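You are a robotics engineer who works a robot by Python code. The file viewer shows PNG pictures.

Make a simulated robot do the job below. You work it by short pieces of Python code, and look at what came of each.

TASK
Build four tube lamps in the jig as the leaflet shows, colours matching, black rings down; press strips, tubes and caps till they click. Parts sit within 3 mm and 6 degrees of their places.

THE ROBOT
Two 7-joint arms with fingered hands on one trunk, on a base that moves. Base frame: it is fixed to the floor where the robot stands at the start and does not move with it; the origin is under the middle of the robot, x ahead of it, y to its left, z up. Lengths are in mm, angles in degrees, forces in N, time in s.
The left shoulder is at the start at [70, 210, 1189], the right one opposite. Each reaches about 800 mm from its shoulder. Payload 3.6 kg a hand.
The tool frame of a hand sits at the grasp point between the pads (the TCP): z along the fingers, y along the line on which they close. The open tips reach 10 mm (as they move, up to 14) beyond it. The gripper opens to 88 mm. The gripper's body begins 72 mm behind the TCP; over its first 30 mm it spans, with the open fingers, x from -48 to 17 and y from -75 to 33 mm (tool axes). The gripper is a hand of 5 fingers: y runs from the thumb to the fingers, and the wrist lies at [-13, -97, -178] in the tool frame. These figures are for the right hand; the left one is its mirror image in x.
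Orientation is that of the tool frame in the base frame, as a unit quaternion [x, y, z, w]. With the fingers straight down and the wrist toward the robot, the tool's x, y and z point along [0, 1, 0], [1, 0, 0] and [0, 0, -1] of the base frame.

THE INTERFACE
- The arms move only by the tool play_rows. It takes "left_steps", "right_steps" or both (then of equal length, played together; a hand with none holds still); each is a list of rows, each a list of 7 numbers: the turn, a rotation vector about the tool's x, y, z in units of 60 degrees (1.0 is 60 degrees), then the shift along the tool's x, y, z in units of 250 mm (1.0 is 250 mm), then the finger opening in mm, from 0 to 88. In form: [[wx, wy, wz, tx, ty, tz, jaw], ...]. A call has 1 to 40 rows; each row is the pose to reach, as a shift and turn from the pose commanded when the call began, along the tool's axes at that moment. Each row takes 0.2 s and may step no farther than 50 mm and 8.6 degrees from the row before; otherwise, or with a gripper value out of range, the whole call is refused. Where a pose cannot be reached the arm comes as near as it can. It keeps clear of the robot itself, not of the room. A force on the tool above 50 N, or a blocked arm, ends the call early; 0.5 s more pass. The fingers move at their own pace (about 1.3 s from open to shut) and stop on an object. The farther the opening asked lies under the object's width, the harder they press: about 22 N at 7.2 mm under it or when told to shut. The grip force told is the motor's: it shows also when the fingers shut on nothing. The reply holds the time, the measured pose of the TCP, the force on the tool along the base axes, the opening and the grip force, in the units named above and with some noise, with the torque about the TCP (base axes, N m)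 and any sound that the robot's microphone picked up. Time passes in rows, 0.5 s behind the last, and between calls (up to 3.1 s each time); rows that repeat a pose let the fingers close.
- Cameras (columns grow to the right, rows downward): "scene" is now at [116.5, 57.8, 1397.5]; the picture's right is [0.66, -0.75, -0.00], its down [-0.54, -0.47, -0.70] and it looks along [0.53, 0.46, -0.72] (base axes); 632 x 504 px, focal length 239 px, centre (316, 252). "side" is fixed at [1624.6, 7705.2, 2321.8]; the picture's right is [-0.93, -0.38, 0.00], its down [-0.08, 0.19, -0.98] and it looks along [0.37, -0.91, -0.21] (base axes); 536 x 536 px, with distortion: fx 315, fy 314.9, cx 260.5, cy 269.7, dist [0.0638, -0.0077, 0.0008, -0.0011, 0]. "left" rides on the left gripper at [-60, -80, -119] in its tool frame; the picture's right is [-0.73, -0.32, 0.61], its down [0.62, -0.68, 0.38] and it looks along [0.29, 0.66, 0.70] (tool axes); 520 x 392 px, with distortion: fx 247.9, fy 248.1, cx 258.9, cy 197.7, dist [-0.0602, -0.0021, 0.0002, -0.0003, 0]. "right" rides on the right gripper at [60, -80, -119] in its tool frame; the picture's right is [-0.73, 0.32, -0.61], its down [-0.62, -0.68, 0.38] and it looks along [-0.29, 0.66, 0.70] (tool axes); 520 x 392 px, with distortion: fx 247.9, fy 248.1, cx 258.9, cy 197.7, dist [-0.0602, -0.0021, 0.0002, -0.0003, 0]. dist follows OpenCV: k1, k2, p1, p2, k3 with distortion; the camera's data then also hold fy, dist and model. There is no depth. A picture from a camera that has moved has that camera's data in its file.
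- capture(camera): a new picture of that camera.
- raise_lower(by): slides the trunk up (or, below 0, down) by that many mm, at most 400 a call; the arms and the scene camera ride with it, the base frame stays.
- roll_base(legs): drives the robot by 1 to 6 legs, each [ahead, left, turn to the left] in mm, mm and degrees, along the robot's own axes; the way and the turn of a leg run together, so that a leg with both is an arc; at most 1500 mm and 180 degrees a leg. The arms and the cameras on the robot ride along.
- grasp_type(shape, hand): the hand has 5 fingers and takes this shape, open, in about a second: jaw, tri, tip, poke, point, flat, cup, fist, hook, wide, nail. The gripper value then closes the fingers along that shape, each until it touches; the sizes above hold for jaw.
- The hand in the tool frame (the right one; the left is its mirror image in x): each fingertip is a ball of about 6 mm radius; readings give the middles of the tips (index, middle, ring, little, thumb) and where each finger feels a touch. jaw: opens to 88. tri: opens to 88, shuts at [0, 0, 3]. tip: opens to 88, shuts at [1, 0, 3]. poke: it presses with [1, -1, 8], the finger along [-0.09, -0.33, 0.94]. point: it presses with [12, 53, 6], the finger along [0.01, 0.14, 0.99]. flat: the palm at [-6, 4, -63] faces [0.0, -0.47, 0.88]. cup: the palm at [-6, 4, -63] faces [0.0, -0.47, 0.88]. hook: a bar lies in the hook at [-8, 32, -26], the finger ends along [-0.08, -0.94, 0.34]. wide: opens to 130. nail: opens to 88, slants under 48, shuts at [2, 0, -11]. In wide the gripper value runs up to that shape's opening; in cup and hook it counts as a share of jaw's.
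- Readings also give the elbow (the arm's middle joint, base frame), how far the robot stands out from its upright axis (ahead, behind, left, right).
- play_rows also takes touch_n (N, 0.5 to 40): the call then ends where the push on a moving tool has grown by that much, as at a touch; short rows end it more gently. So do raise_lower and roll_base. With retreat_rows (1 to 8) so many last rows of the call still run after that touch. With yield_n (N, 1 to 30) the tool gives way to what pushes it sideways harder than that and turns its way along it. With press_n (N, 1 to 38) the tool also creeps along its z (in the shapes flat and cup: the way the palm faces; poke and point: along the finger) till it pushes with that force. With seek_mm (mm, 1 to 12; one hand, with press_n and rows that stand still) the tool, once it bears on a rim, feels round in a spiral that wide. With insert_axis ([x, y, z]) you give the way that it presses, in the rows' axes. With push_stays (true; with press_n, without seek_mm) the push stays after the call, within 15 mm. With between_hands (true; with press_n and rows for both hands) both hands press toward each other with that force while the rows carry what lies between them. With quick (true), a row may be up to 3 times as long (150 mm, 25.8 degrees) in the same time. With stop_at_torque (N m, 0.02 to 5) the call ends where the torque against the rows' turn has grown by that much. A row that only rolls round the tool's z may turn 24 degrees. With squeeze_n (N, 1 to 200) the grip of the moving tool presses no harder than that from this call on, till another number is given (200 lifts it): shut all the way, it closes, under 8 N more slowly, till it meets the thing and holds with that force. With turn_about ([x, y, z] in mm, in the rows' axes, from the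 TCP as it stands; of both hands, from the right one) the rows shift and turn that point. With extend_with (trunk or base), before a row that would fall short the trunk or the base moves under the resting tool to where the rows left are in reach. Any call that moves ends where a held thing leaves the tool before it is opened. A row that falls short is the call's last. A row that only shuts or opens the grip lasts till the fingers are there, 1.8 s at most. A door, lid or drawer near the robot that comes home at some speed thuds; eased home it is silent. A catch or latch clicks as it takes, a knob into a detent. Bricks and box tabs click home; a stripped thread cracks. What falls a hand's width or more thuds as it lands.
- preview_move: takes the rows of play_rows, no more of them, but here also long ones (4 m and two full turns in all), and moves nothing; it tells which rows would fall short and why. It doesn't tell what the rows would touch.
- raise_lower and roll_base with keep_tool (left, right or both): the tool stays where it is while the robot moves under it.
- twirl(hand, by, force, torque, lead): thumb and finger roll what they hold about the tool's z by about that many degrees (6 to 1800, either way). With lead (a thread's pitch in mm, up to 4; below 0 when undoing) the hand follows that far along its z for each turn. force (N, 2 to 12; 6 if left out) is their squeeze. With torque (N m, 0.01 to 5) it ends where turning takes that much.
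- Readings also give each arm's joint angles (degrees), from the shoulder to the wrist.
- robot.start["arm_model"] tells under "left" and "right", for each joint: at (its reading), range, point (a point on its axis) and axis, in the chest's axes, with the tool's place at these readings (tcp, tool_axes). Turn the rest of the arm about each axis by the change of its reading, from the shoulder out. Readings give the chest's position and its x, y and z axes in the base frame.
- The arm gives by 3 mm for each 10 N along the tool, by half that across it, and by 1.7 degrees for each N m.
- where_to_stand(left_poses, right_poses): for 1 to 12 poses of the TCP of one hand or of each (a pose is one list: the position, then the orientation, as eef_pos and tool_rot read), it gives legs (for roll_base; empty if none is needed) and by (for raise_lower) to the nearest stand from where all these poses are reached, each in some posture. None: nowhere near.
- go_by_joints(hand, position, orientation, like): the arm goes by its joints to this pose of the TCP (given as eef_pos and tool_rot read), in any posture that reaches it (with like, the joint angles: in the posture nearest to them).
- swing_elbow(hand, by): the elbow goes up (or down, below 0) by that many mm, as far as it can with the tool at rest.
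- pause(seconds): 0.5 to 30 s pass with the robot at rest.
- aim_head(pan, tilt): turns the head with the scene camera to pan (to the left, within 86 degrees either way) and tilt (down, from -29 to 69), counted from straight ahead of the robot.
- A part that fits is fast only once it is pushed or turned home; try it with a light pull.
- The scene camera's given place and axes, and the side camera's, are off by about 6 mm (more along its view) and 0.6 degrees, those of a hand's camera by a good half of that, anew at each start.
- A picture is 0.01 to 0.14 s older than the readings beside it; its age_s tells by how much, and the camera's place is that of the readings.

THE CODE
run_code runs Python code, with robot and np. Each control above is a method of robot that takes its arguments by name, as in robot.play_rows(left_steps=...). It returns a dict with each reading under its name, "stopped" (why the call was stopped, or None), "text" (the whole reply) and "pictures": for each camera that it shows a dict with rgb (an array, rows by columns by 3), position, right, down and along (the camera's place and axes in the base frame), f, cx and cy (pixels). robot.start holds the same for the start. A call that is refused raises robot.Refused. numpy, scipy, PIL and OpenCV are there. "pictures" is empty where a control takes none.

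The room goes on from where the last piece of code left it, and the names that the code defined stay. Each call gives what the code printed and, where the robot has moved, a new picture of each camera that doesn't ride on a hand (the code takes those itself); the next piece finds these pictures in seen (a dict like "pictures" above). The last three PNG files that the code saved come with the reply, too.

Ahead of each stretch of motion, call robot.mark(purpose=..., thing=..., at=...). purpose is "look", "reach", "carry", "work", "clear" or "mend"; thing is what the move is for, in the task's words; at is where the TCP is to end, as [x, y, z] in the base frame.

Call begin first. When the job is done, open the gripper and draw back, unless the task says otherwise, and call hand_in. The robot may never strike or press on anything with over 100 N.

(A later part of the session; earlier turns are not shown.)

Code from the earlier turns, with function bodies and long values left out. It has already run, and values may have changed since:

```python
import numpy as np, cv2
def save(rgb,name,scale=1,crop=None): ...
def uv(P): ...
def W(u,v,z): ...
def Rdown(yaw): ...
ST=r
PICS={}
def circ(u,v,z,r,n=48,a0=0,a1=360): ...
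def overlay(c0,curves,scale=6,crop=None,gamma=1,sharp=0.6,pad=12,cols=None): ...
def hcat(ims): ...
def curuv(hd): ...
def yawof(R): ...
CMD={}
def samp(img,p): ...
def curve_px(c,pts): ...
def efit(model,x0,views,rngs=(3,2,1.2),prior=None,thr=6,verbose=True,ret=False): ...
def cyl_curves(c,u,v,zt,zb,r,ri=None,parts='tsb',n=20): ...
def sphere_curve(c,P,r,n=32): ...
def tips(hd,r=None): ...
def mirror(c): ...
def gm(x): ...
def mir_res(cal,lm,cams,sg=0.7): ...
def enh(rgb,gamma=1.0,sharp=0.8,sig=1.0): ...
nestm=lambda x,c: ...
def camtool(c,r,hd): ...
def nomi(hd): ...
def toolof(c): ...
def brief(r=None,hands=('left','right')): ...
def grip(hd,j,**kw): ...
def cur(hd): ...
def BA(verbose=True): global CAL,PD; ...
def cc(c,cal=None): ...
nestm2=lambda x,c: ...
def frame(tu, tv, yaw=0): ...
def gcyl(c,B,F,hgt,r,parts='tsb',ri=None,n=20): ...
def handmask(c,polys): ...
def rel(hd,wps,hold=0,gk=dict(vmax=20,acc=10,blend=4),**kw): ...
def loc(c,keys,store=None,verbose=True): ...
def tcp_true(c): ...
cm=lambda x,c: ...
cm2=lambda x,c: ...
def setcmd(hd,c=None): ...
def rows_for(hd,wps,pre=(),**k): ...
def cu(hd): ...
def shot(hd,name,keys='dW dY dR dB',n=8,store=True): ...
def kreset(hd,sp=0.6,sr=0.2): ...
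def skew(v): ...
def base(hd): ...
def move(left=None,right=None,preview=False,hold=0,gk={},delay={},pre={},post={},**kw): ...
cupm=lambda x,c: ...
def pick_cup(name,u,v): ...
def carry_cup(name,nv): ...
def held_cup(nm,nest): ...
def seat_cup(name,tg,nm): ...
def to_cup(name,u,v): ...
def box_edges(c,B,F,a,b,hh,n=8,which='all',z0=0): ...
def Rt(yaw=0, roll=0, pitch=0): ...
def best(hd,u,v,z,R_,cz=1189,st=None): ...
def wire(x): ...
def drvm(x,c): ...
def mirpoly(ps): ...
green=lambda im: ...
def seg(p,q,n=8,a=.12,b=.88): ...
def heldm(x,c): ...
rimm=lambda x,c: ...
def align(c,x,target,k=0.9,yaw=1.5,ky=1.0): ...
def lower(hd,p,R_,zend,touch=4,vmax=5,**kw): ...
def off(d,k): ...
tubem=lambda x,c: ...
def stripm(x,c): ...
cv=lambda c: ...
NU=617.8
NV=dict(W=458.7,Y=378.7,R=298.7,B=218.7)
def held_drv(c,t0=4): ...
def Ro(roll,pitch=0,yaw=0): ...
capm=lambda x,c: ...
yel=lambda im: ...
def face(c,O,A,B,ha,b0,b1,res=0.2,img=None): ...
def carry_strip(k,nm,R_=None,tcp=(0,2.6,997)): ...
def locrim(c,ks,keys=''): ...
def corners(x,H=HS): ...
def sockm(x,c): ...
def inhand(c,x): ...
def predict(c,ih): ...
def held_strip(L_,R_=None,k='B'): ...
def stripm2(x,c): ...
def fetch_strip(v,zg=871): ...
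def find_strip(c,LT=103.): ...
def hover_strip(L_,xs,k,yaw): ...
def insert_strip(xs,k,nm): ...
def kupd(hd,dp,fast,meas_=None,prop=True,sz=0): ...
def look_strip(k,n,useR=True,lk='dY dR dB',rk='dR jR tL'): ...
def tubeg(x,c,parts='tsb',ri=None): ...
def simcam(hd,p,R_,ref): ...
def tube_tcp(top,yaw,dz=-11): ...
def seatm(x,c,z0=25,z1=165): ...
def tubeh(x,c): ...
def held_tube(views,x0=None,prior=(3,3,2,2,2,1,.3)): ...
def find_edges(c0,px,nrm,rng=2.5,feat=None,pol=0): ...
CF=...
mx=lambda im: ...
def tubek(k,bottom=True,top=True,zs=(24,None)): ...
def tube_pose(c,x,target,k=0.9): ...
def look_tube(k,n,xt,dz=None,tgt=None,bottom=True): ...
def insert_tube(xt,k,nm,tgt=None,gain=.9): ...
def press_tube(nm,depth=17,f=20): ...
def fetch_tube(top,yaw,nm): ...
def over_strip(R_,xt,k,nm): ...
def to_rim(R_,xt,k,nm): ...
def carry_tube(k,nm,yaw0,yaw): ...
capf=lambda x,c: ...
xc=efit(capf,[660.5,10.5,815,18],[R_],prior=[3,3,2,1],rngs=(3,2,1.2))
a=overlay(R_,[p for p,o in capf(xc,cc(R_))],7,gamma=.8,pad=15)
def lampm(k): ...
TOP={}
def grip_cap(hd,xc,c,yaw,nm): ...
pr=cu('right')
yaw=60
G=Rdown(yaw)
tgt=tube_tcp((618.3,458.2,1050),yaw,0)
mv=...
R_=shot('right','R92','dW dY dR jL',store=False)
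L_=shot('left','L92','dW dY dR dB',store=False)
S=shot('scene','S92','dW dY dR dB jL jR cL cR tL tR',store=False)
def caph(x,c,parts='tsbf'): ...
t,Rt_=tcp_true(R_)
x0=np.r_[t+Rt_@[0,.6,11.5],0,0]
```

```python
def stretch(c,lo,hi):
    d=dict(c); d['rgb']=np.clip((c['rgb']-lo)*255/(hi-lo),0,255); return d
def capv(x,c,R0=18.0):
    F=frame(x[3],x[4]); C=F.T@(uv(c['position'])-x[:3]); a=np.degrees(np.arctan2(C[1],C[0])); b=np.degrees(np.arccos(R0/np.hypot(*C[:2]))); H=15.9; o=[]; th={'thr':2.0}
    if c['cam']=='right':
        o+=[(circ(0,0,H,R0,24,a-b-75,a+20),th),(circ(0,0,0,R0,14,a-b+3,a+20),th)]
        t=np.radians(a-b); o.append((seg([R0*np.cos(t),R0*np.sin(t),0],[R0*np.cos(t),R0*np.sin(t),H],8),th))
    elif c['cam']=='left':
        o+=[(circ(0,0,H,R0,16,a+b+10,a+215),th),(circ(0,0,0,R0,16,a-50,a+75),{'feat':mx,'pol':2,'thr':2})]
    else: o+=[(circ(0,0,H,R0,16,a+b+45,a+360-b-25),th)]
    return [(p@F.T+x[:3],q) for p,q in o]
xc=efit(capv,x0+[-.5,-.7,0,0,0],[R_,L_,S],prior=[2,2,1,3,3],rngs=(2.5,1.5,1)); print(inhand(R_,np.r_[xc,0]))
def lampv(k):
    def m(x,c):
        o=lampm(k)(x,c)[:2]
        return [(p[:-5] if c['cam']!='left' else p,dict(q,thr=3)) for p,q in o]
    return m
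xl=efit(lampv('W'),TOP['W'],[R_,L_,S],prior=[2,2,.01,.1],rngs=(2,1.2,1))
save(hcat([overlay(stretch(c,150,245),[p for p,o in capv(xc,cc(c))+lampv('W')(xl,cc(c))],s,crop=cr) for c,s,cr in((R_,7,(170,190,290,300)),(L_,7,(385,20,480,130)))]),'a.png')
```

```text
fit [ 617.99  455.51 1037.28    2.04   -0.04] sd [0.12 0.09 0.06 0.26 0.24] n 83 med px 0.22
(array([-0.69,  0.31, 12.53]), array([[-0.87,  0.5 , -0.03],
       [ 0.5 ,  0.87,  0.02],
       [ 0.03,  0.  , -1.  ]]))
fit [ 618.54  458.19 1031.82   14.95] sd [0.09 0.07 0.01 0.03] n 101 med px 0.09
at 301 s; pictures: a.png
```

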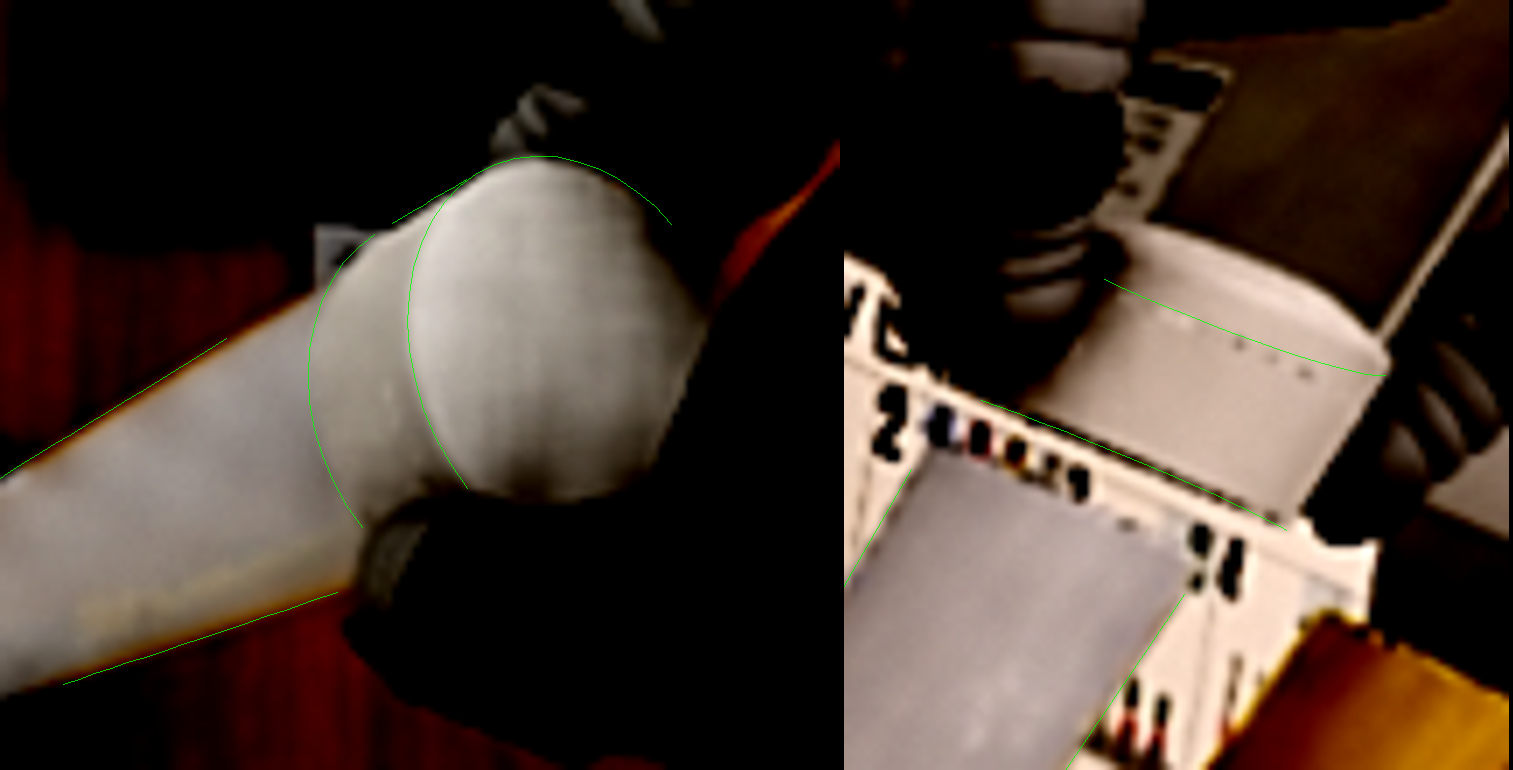

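```python
def capv(x,c,R0=18.0):
    F=frame(x[3],x[4]); C=F.T@(uv(c['position'])-x[:3]); a=np.degrees(np.arctan2(C[1],C[0])); b=np.degrees(np.arccos(R0/np.hypot(*C[:2]))); H=15.9; o=[]; th={'thr':2.0}
    side=lambda s:(seg([R0*np.cos(np.radians(a+s*b)),R0*np.sin(np.radians(a+s*b)),0],[R0*np.cos(np.radians(a+s*b)),R0*np.sin(np.radians(a+s*b)),H],8),th)
    if c['cam']=='right':
        o+=[(circ(0,0,H,R0,24,a-b-45,a+20),th),(circ(0,0,0,R0,14,a-b+3,a+20),th),side(-1)]
    elif c['cam']=='left':
        o+=[(circ(0,0,H,R0,16,a-20,a+70),th)]
    else: o+=[(circ(0,0,H,R0,16,a+b+45,a+360-b-25),th)]
    return [(p@F.T+x[:3],q) for p,q in o]
for vs in([R_],[R_,L_,S]):
    xc=efit(capv,x0+[-.5,-.7,0,0,0],vs,prior=[2,2,.7,3,3],rngs=(2.5,1.5,1)); print(inhand(R_,np.r_[xc,0])[0])
save(hcat([overlay(stretch(c,110,245),[p for p,o in capv(xc,cc(c))+caph(xc,cc(c),'sb')+lampv('W')(xl,cc(c))],s,crop=cr) for c,s,cr in((R_,7,(170,190,290,300)),(L_,7,(385,20,480,130)))]),'a.png')
print(ST['right_touch'],ST['right_fingertips'])
```

```text
fit [ 618.77  455.89 1036.28    1.56    0.48] sd [0.55 0.46 0.93 0.39 0.58] n 46 med px 0.16
[-1.18  1.03 13.52]
fit [ 617.39  455.04 1037.78    2.59    0.74] sd [0.14 0.12 0.15 0.43 0.45] n 70 med px 0.20
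[-0.41 -0.4  12.03]
[[6.1, 16.5, 3.0], [-5.5, 17.2, 3.0], None, None, [-0.5, -17.0, 2.5]] [[8.3, 19.3, 3.0], [-6.9, 20.4, 3.3], [-20.5, -3.8, -55.1], [-30.9, -4.1, -58.8], [-0.4, -20.8, 2.0]]
at 301 s; pictures: a.png
```

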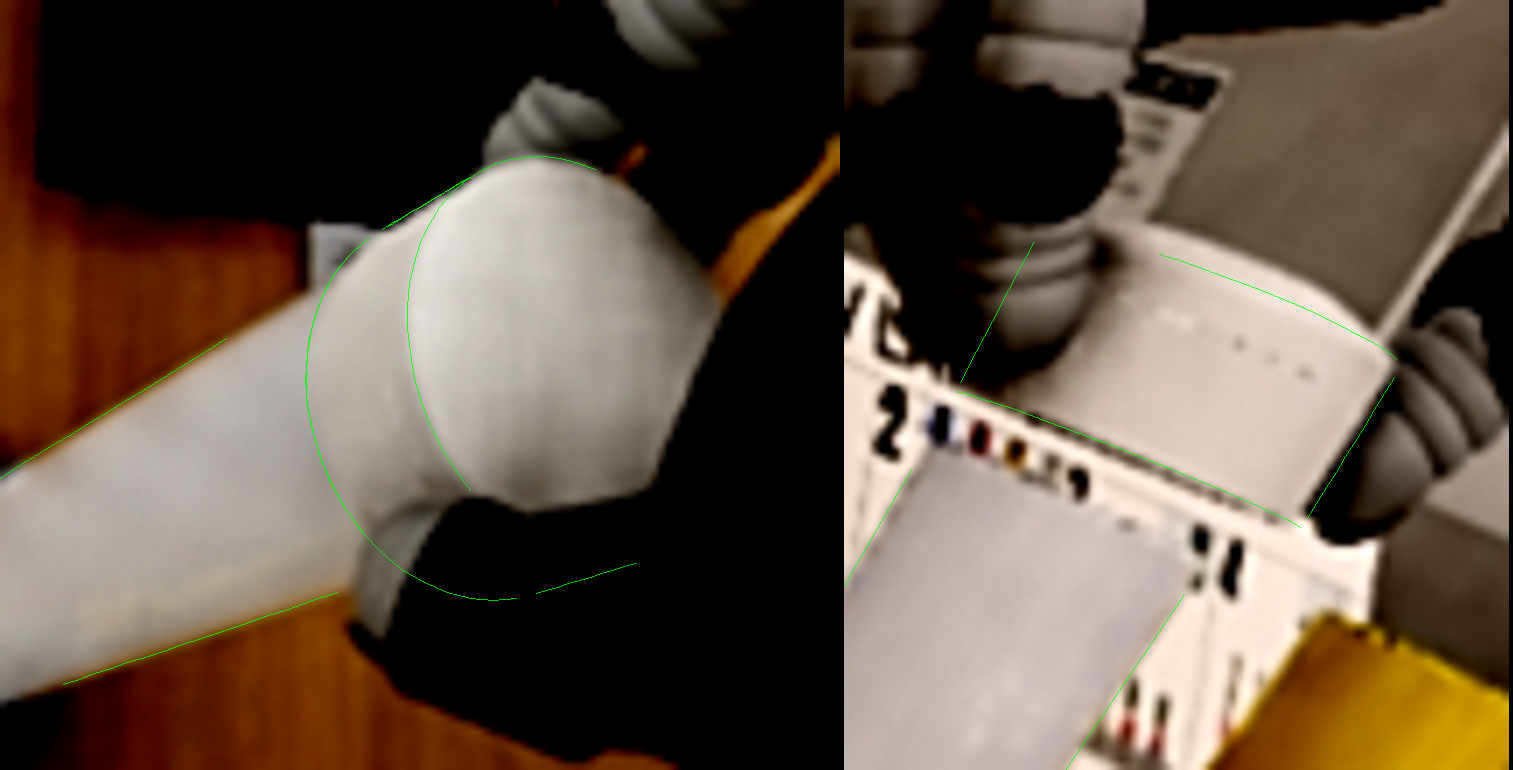

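```python
xc=np.array([617.65,455.3,1037.6,2.1,0.4]); hc=inhand(R_,np.r_[xc,0]); CH_=[hc[0].copy(),hc[1][:,2].copy()]
def hover_cap(hd,c,xc,xl,nm):
    p,Rn=align(c,np.r_[xc[:5],0],(xl[0],xl[1],1034.8),k=.8,yaw=0,ky=0); print(p-cu(hd))
    robot.mark(purpose="carry",thing="%s cap onto the %s tube"%(nm,nm),at=W(*p).tolist())
    move(**{hd:[(p,Rn,None)]},gk=dict(vmax=3,wmax=1.5,acc=3),hold=1)
hover_cap('right',R_,xc,xl,'white')
R_=shot('right','R93','dW dY dR jL',store=False); L_=shot('left','L93','dW dY dR dB',store=False); S=shot('scene','S93','dW dY dR dB jL jR cL cR tL tR',store=False)
def capv(x,c,R0=18.0):
    F=frame(x[3],x[4]); C=F.T@(uv(c['position'])-x[:3]); a=np.degrees(np.arctan2(C[1],C[0])); b=np.degrees(np.arccos(R0/np.hypot(*C[:2]))); H=15.9; o=[]; th={'thr':2.0}
    side=lambda s:(seg([R0*np.cos(np.radians(a+s*b)),R0*np.sin(np.radians(a+s*b)),0],[R0*np.cos(np.radians(a+s*b)),R0*np.sin(np.radians(a+s*b)),H],8),th)
    if c['cam']=='right': o+=[(circ(0,0,H,R0,24,a-b-45,a+20),th),(circ(0,0,0,R0,14,a-b+3,a+20),th),side(-1)]
    elif c['cam']=='left': o+=[side(1),(circ(0,0,0,R0,16,a-50,a+75),th)]
    else: o+=[(circ(0,0,H,R0,16,a+b+45,a+360-b-25),th)]
    return [(p@F.T+x[:3],q) for p,q in o]
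def cap0(c):
    t,Rt_=tcp_true(c); ax=Rt_@CH_[1]; return np.r_[t+Rt_@CH_[0],np.degrees(ax[:2])]
x0=cap0(R_); print(x0)
xc=efit(capv,x0,[R_,L_,S],prior=[1,1,.5,1.5,1.5],rngs=(1.5,1.2,1)); print(inhand(R_,np.r_[xc,0])[0])
xl=efit(lampv('W'),TOP['W'],[R_,L_,S],prior=[2,2,.01,.1],rngs=(2,1.2,1))
save(hcat([overlay(stretch(c,110,245),[p for p,o in capv(xc,cc(c))+lampv('W')(xl,cc(c))],s,crop=cr) for c,s,cr in((R_,7,(170,190,290,300)),(L_,7,(385,20,480,130)))]),'a.png')
```

```text
[ 0.47  2.11 -3.1 ]
t 302.1 stopped: None
right [ 617.79  457.73 1047.35] (rd [ 617.4  457.7 1047.7] ) yaw 59.99 z [0.0231, 0.0013, -0.9997] F [ 0.9 -0.   0.4] T [ 0.01 -0.01  0.  ] open 28.2 grip 10.6 q [  94.   32. -109.  117.   61.  -42.   39.]
  > right_touch: [[5.8, 15.7, 2.5], [-6.2, 17.2, 3.2], -, -, [0.3, -16.9, 1.7]]
  cmd right [ 617.81  458.13 1047.22] innov [-0.1 -1.1  0.4] [-0.35  0.15  0.03]
loc ['dW', 'dY', 'jL'] [-0.02  0.03  0.05 -0.06 -0.03  0.19] cost 0.9
R93 tcp [ 618.24  457.86 1046.87]
loc ['dW', 'dY', 'dR', 'dB'] [-0.06  0.   -0.06  0.32  0.59 -0.26] cost 1.4
L93 tcp [574.52 559.99 923.97]
loc ['dW', 'dY', 'dR', 'dB', 'jL', 'jR', 'cL', 'cR', 'tR'] [-0.02  0.01  0.    0.08  0.01 -0.23] cost 1.1
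[ 618.95  457.6  1034.67    0.53    0.36]
fit [ 619.25  457.68 1034.44    0.3     0.35] sd [0.07 0.08 0.11 0.3  0.33] n 84 med px 0.14
[-0.73  0.17 12.45]
fit [ 618.42  458.37 1031.82   14.94] sd [0.09 0.07 0.01 0.04] n 101 med px 0.11
at 302 s; pictures: scene, side, a.png
```

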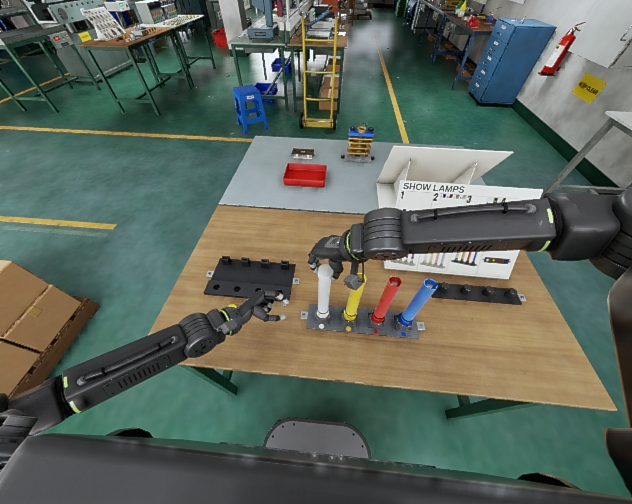

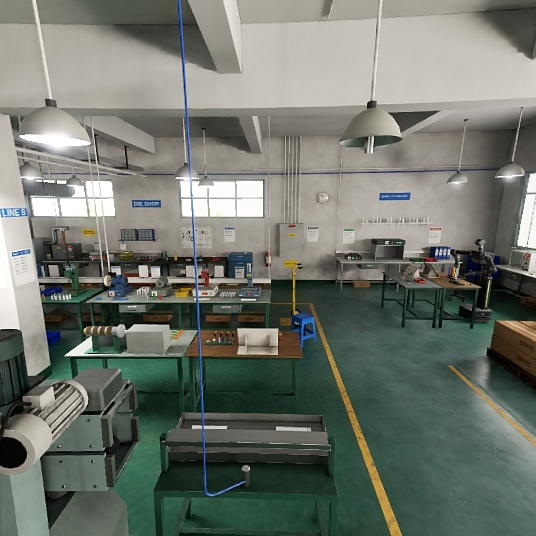

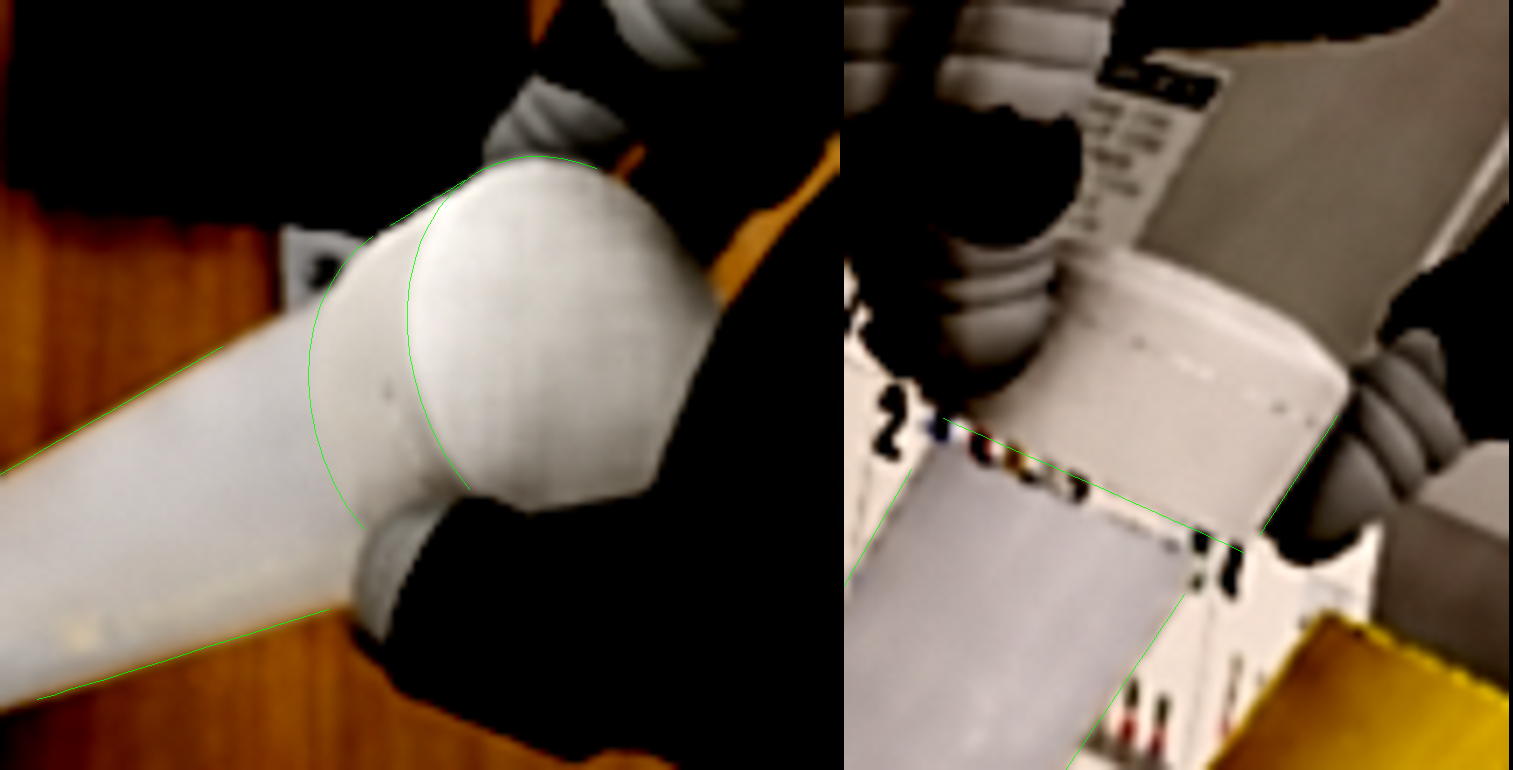

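```python
def insert_cap(hd,xc,xl,nm,gain=.8):
    p=cu(hd); Rr=CMD[hd][1]; d=gain*(xl[:2]-xc[:2]); dz=1028.5-xc[2]
    robot.mark(purpose="carry",thing="%s cap onto the %s tube"%(nm,nm),at=W(*(p+[*d,dz])).tolist())
    r=move(**{hd:[(p+[*d,-.3],Rr,None),(p+[*d,dz],Rr,None)]},gk=dict(vmax=2,wmax=2,acc=2,blend=.2),touch_n=2.5)
    if r['stopped'] or uv(r[hd+'_wrist_force'])[2]>1.8: return False
    return press_cap(hd,nm)
def press_cap(hd,nm,depth=16,f=20):
    p=cu(hd); Rr=CMD[hd][1]
    robot.mark(purpose="work",thing="press the %s cap onto its tube"%nm,at=W(*(p+[0,0,-10])).tolist())
    r=move(**{hd:[(p+[0,0,-depth],Rr,None)]},gk=dict(vmax=2.5,wmax=2,acc=2.5,blend=.5),touch_n=f,squeeze_n=18)
    return 'snap' in r['text']
ok=insert_cap('right',xc,xl,'white'); print(ok)
R_=shot('right','R94','dW dY dR jL',store=False); L_=shot('left','L94','dW dY dR dB',store=False)
save(hcat([overlay(stretch(c,110,245),[],s,crop=cr) for c,s,cr in((R_,7,(170,190,290,300)),(L_,7,(385,20,480,130)))]),'a.png')
```

```text
t 303.3 stopped: None
right [ 617.2   459.74 1041.65] (rd [ 617.4  460.5 1041.9] ) yaw 60.05 z [0.023, 0.0013, -0.9997] F [-0.5  0.6 -0.2] T [ 0.    0.   -0.01] open 28.2 grip 10.7 q [  94.   32. -109.  117.   60.  -41.   39.]
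  > right_touch: [[5.7, 16.0, 4.0], [-6.4, 18.4, 3.0], -, -, [-0.8, -16.7, 2.4]]
  cmd right [ 617.17  459.11 1041.42] innov [0.1 1.  0.4] [-0.2   0.09  0.07]
t 305.4 stopped: None
right [ 617.37  460.69 1030.86] (rd [ 617.2  460.3 1030.8] ) yaw 60.00 z [0.0288, 0.0063, -0.9996] F [-0.7 -0.9 12.7] T [-0.02  0.02 -0.01] open 26.2 grip 17.9 q [  92.   32. -109.  116.   58.  -41.   40.]
  > right_touch: [[5.8, 15.1, 2.4], [-7.2, 17.2, 3.7], -, -, [-0.8, -16.6, 1.6]]
  > heard: snap, pop
  cmd right [ 617.21  459.26 1025.53] innov [0.4 1.9 1.4] [ 0.16 -0.28 -0.  ]
True
loc ['dW', 'dY', 'jL'] [-0.04  0.05 -0.01  0.13  0.28  0.24] cost 0.8
R94 tcp [ 617.93  460.82 1030.77]
loc ['dW', 'dY', 'dR', 'dB'] [-0.06 -0.11  0.01 -0.03  0.57  0.1 ] cost 2.3
L94 tcp [573.44 559.88 924.62]
at 305 s; pictures: scene, side, a.png
```

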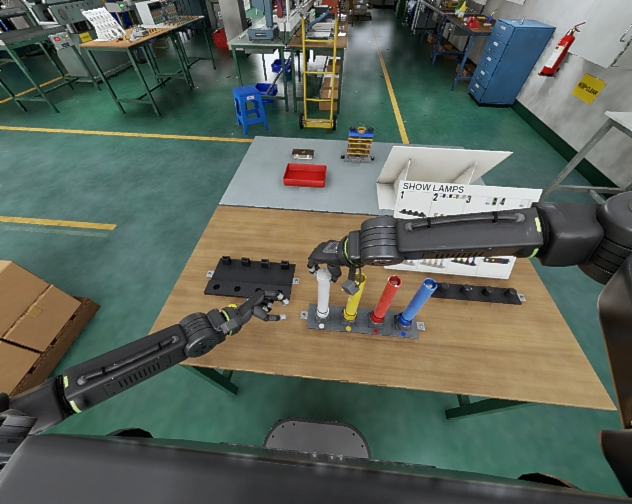

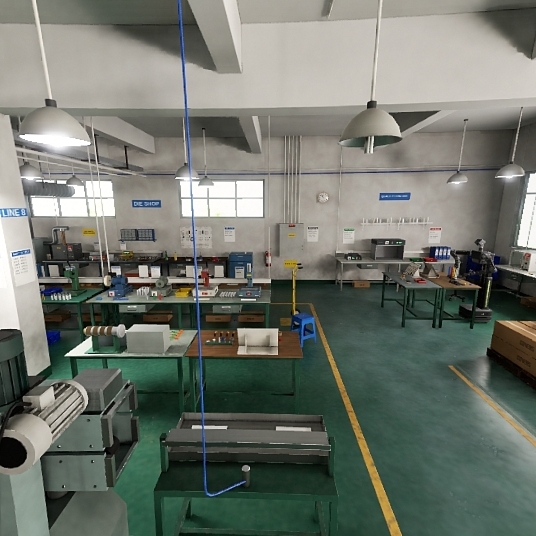

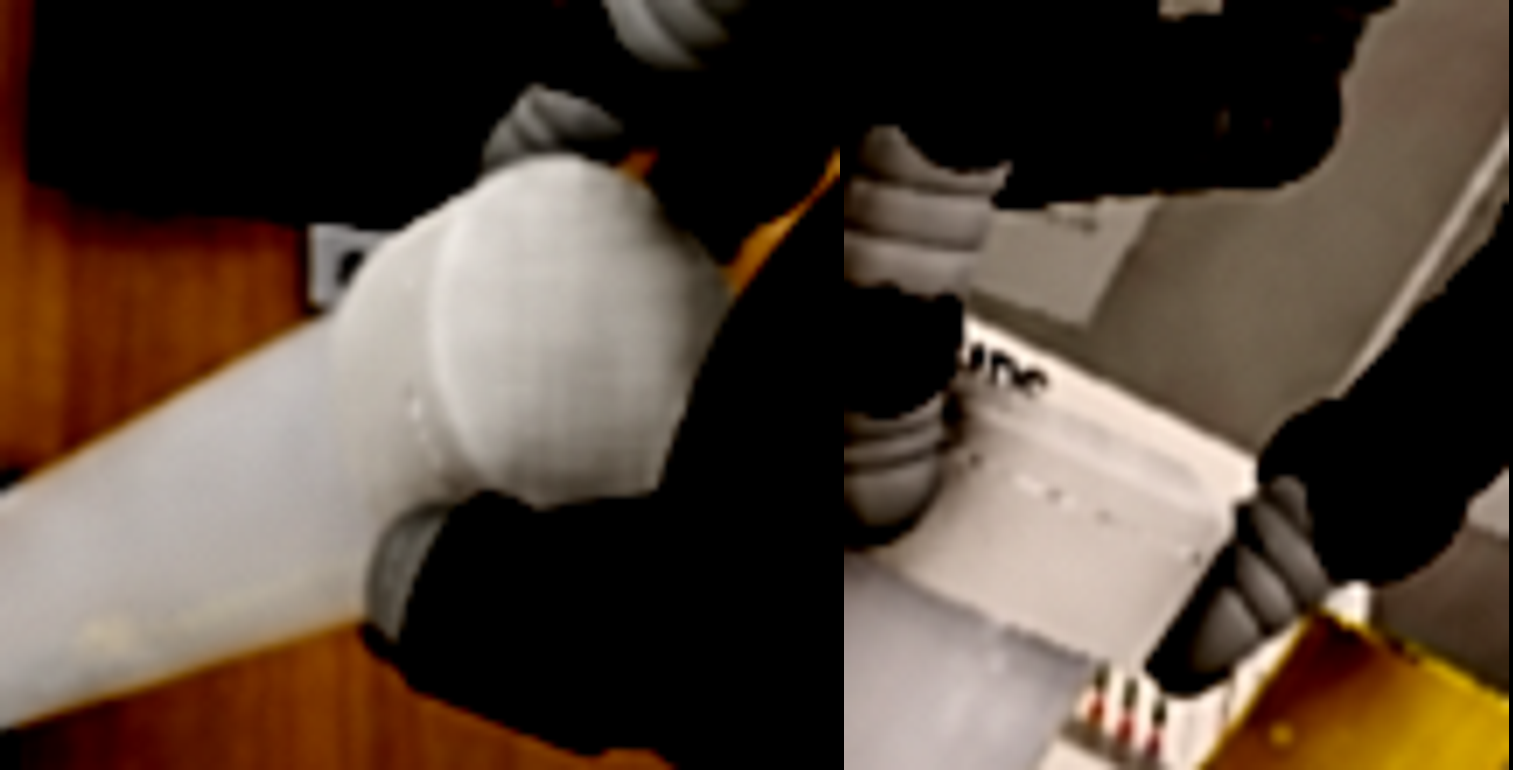

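```python
print(ST['text']); print(ST['heard'])
S=shot('scene','S94','dW dY dR dB jL jR cL cR tL tR',store=False)
xl2=efit(lampv('W'),TOP['W'],[R_,L_,S],prior=[2,2,.01,.1],rngs=(2,1.2,1))
xc2=efit(capv,np.r_[xl2[:2],1020,0,0],[R_,L_,S],prior=[1,1,1.5,1.5,1.5],rngs=(2.5,1.5,1)); print(inhand(R_,np.r_[xc2,0])[0])
a=overlay(PICS['L93'],[],8,crop=(280,205,390,290),gamma=1); b=overlay(L_,[],8,crop=(280,205,390,290),gamma=1)
save(hcat([a,b]),'a.png')
save(hcat([overlay(stretch(c,110,245),[p for p,o in capv(xc2,cc(c))+lampv('W')(xl2,cc(c))],s,crop=cr) for c,s,cr in((R_,7,(170,190,290,300)),(L_,7,(375,30,470,140)))]),'b.png')
```

```text
time: 305.4
left_eef_pos: [348.7, 721.0, 924.1]
left_tool_rot: [0.494, 0.712, -0.26, 0.426]
left_wrist_force: [-0.9, 0.3, 0.8]
left_wrist_torque: [0.0, 0.0, 0.02]
left_opening: 24.7
left_grip_force: 0.0
left_shape: tri
left_fingertips: [[-6.8, 17.3, 2.7], [7.7, 18.7, 4.2], [20.5, -6.2, -46.3], [31.1, -6.6, -52.2], [0.0, -18.4, 1.2]]
left_joint angles: [0.7, 56.0, -44.7, 113.0, 41.8, -3.6, 65.6]
left_elbow: [-57.0, 930.6, 1108.8]
right_eef_pos: [423.7, 642.9, 1030.8]
right_tool_rot: [0.088, 0.996, 0.009, 0.012]
right_wrist_force: [-0.3, -1.1, 12.7]
right_wrist_torque: [-0.02, 0.01, -0.01]
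right_opening: 26.2
right_grip_force: 17.9
right_shape: tri
right_fingertips: [[8.1, 18.0, 2.4], [-8.6, 19.7, 2.8], [-20.5, -3.8, -55.1], [-30.9, -4.1, -58.8], [-1.7, -20.4, 2.9]]
right_touch: [[5.8, 15.1, 2.4], [-7.2, 17.2, 3.7], -, -, [-0.8, -16.6, 1.6]]
right_joint angles: [91.7, 31.9, -109.3, 116.1, 57.5, -40.7, 39.7]
right_elbow: [455.2, 265.4, 1296.3]
right joints allow a turn about the tool's z of: [160.0, -10.0]
trunk travel left (down, up): [-837.0, 103.0]
robot x, y, heading: [12.8, 477.0, 20.3]
stands out: [495.0, 267.0, 531.0, 417.0]
chest position: [15.7, 475.2, 1298.6]
chest axes: [[0.9373, 0.3484, -0.0007], [-0.3484, 0.9373, -0.0004], [0.0005, 0.0007, 1.0]]
head pan, tilt: [5.0, 50.0]
heard: snap, pop
snap, pop
loc ['dW', 'dY', 'dR', 'dB', 'jL', 'jR', 'cL', 'cR', 'tR'] [-0.01  0.   -0.    0.1   0.02 -0.23] cost 1.2
fit [ 619.61  460.16 1031.82   14.85] sd [0.1  0.07 0.01 0.04] n 94 med px 0.16
fit [ 619.2   460.18 1020.95    0.45   -0.61] sd [0.1  0.1  0.16 0.41 0.41] n 79 med px 0.23
[-1.2  -0.11  9.86]
at 305 s; pictures: a.png, b.png
```

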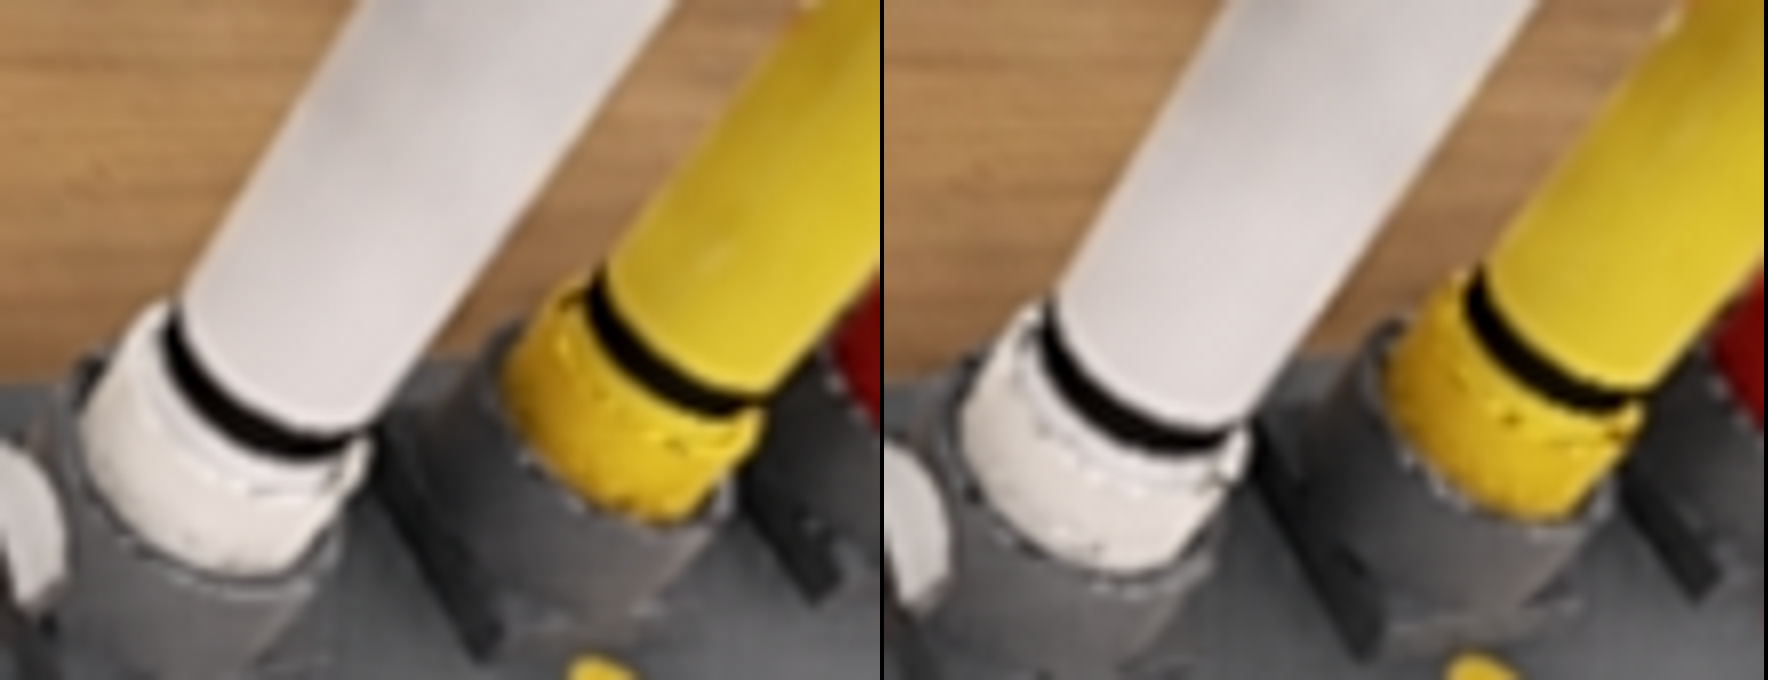

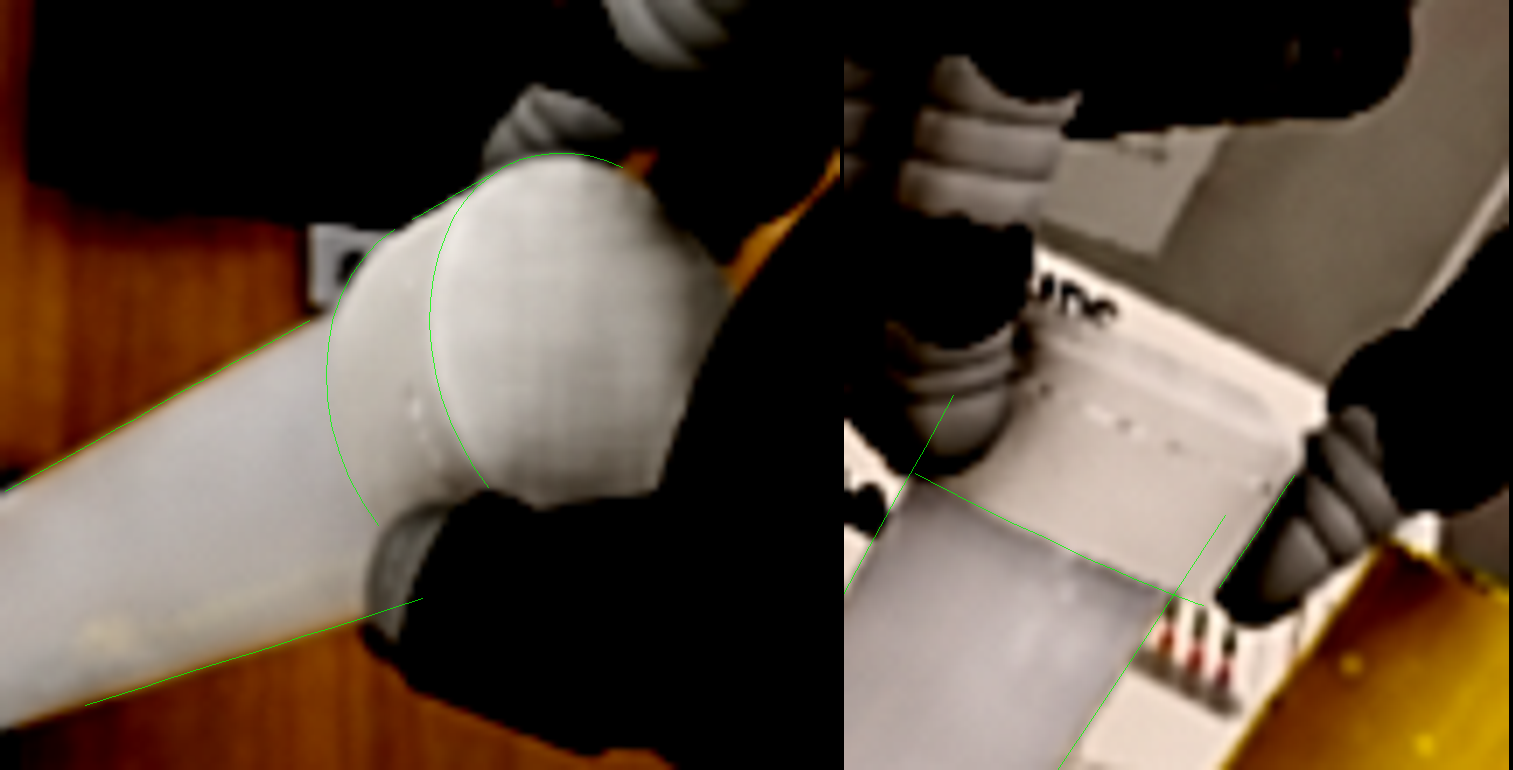

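```python
pr=cu('right'); Rr=CMD['right'][1]
robot.mark(purpose="work",thing="try the white cap's fit with a light pull",at=W(*(pr+[0,0,11.5])).tolist())
r=move(right=[(pr+[0.2,-.3,11.5],Rr,None)],gk=dict(vmax=3,acc=3),hold=2)
R_=shot('right','R95','dW dY dR jL',store=False); L_=shot('left','L95','dW dY dR dB',store=False)
a=overlay(PICS['L94'],[],8,crop=(280,205,390,290),gamma=1); b=overlay(L_,[],8,crop=(280,205,390,290),gamma=1)
save(hcat([a,b]),'a.png')
save(hcat([overlay(stretch(c,110,245),[],7,crop=(375,30,470,140)) for c in(PICS['L94'],L_)]),'b.png')
```

```text
t 306.9 stopped: None
right [ 617.62  458.53 1036.35] (rd [ 616.8  458.9 1036. ] ) yaw 59.93 z [0.0259, 0.0027, -0.9997] F [0.7 0.2 0.1] T [ 0.02  0.02 -0.01] open 25.7 grip 17.9 q [  92.   32. -109.  117.   59.  -41.   39.]
  > left_mean force: [-0.25, -0.45, 0.09]
  > right_mean force: [-0.46, 0.05, 0.1]
  > right_touch: [[6.2, 15.9, 2.9], [-6.4, 17.2, 3.2], -, -, [-1.2, -16.6, 1.9]]
  cmd right [ 617.48  458.83 1036.81] innov [ 0.2 -0.4 -0.7] [-0.08 -0.06 -0.06]
loc ['dW', 'dY', 'jL'] [ 0.05 -0.01  0.09 -0.42 -0.38  0.45] cost 2.2
R95 tcp [ 618.19  458.83 1036.28]
loc ['dW', 'dY', 'dR', 'dB'] [-0.06 -0.13  0.02 -0.56  0.61 -0.05] cost 2.2
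L95 tcp [574.35 560.06 924.41]
at 307 s; pictures: scene, side, a.png, b.png
```

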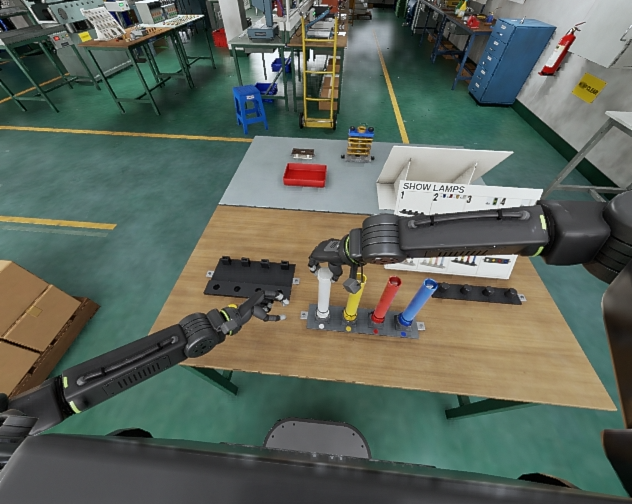

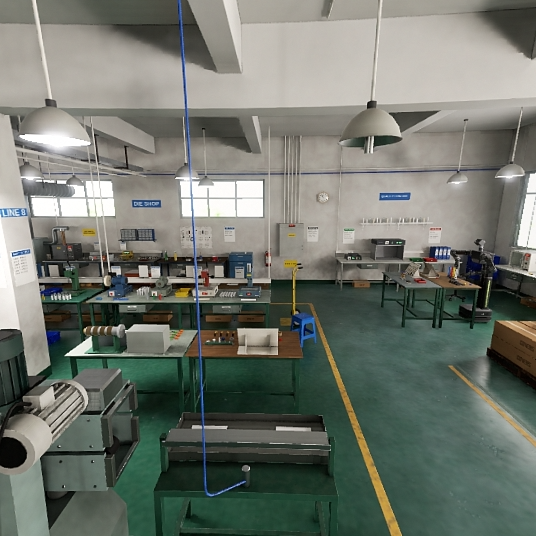

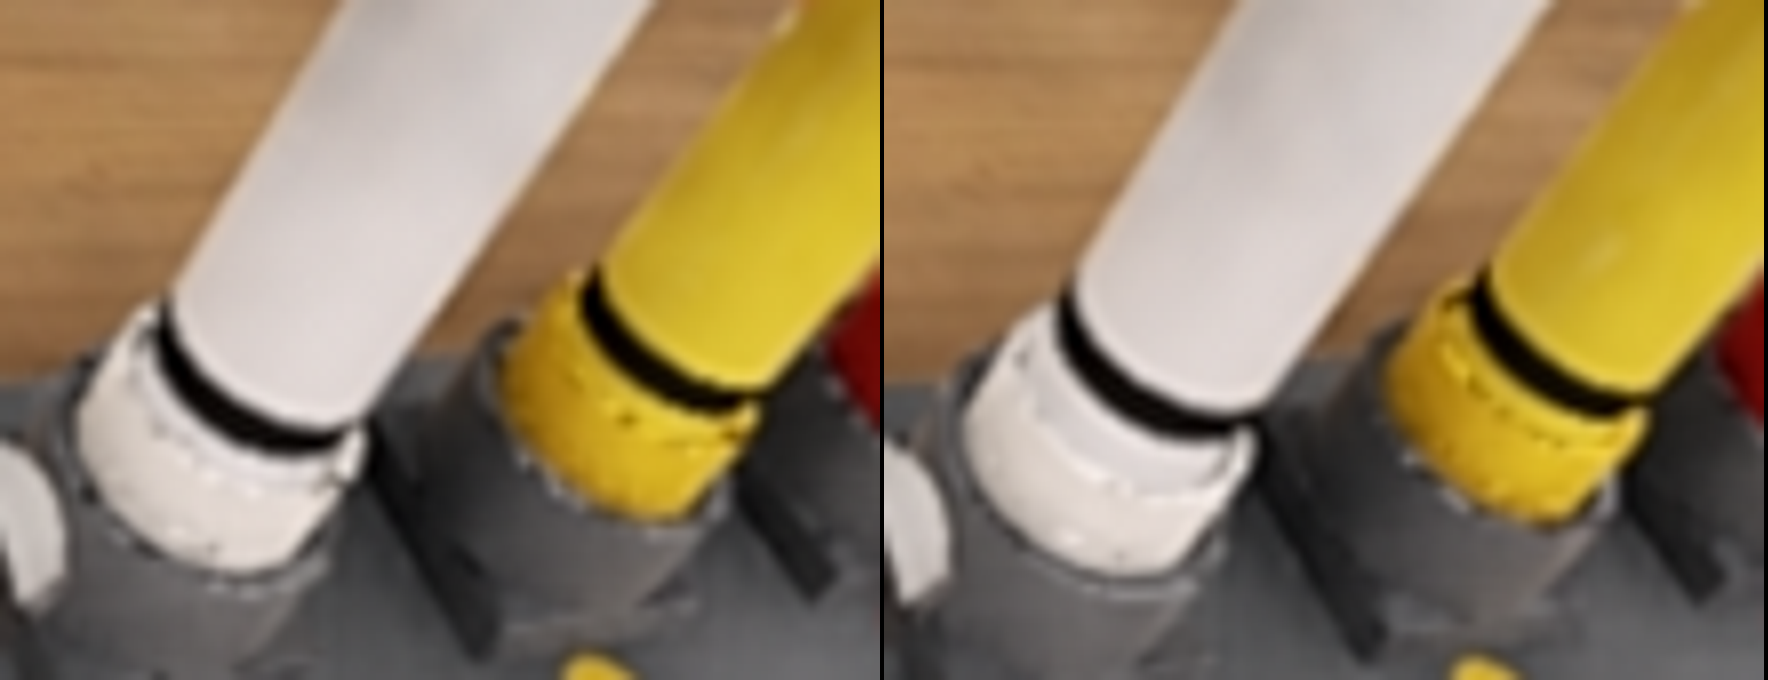

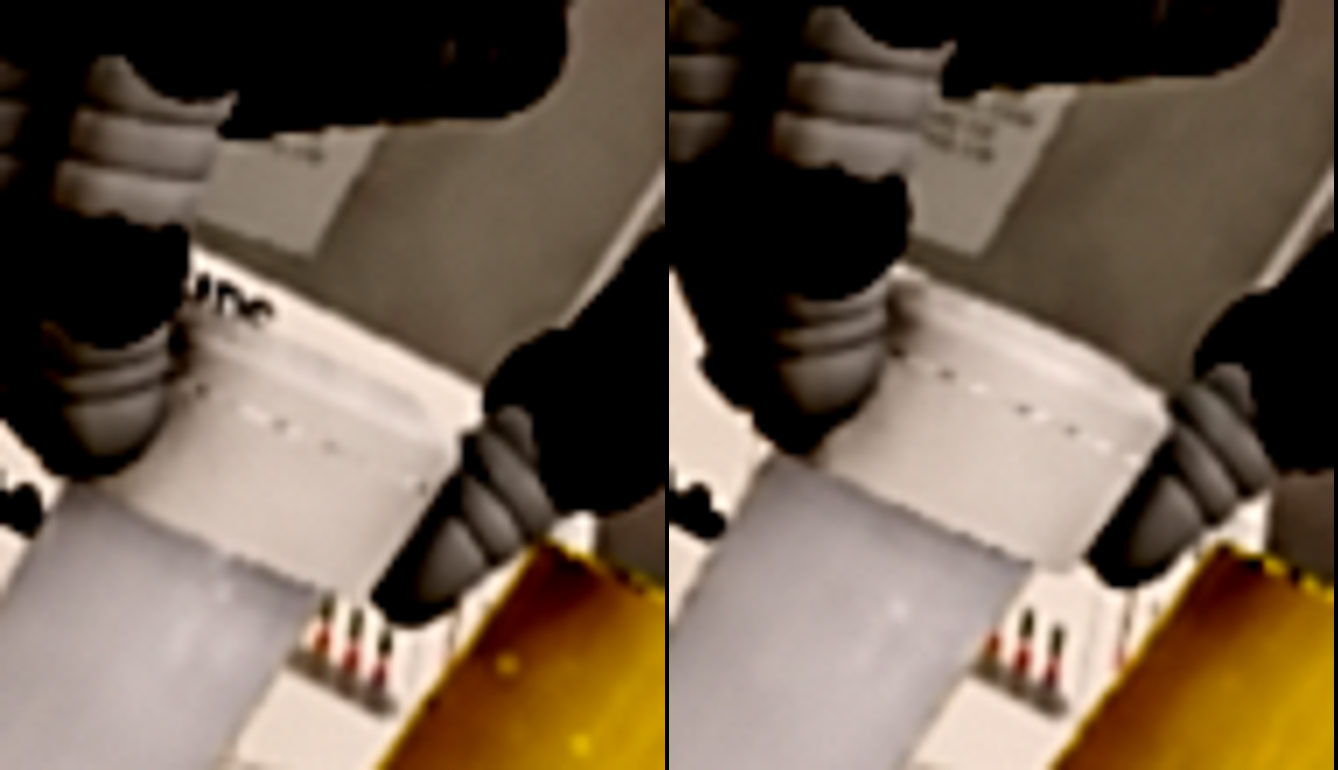

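```python
pr=cu('right'); Rr=CMD['right'][1]
robot.mark(purpose="mend",thing="white tube, come loose in its cup: lift it clear",at=W(*(pr+[0,0,8])).tolist())
r=move(right=[(pr+[0,0,8],Rr,None)],gk=dict(vmax=4,acc=4),hold=1)
def look_lamp(hd,k,n,z0,bottom=True):
    vs=[shot('right','R%d'%n,'dW dY dR dB jR jL',store=False),shot('left','L%d'%n,'dW dY dR dB',store=False),shot('scene','S%d'%n,'dW dY dR dB jL jR cL cR tL tR',store=False)]
    m=tubek(k,bottom,top=False,zs=(24,150)); t=tcp_true(vs[0 if hd=='right' else 1])[0]
    x=efit(m,[NU,NV[k],z0,0,0,193,14.9 if k=='W' else 14.5,18.7],vs,prior=[3,3,1.5,2,2,.1,.2,.4],rngs=(2.5,2,1.2,1))
    print('top',x[:3]+frame(x[3],x[4])[:,2]*193)
    return vs,x,hcat([overlay(c,[p for p,o in m(x,cc(c))]+[circ(NU,NV[k],850.2,18.2),circ(NU,NV[k],850.2,14.9)],5,gamma=.9,pad=8) for c in vs])
vs,xt,img=look_lamp('right','W',96,852); save(img,'a.png')
```

```text
t 307.9 stopped: None
right [ 617.89  459.09 1044.26] (rd [ 617.3  458.7 1044.3] ) yaw 59.91 z [0.0264, 0.003, -0.9996] F [-1.1  0.2 -0.6] T [0.   0.   0.02] open 25.7 grip 18.1 q [  93.   33. -108.  117.   60.  -42.   39.]
  > right_touch: [[5.8, 15.5, 3.4], [-6.9, 16.7, 2.2], -, -, [-1.4, -16.7, 2.2]]
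  cmd right [ 617.59  458.9  1044.67] innov [ 0.4  0.3 -0.6] [-0.04 -0.07 -0.07]
loc ['dW', 'dY', 'jL'] [-0.04 -0.05  0.03 -0.4   0.14 -0.04] cost 0.8
R96 tcp [ 618.1   459.31 1043.84]
loc ['dW', 'dY', 'dR', 'dB'] [-0.06 -0.14 -0.01 -0.61  0.61 -0.12] cost 2.5
L96 tcp [574.41 560.   924.36]
loc ['dW', 'dY', 'dR', 'dB', 'jL', 'jR', 'cL', 'cR', 'tR'] [-0.01  0.01  0.    0.1  -0.   -0.23] cost 1.0
fit [619.58 457.79 848.26   0.05   0.25 193.    14.95  22.38] sd [0.11 0.09 0.22 0.07 0.06 0.1  0.03 0.25] n 230 med px 0.14
top [ 619.74  458.63 1041.25]
at 308 s; pictures: scene, side, a.png
```

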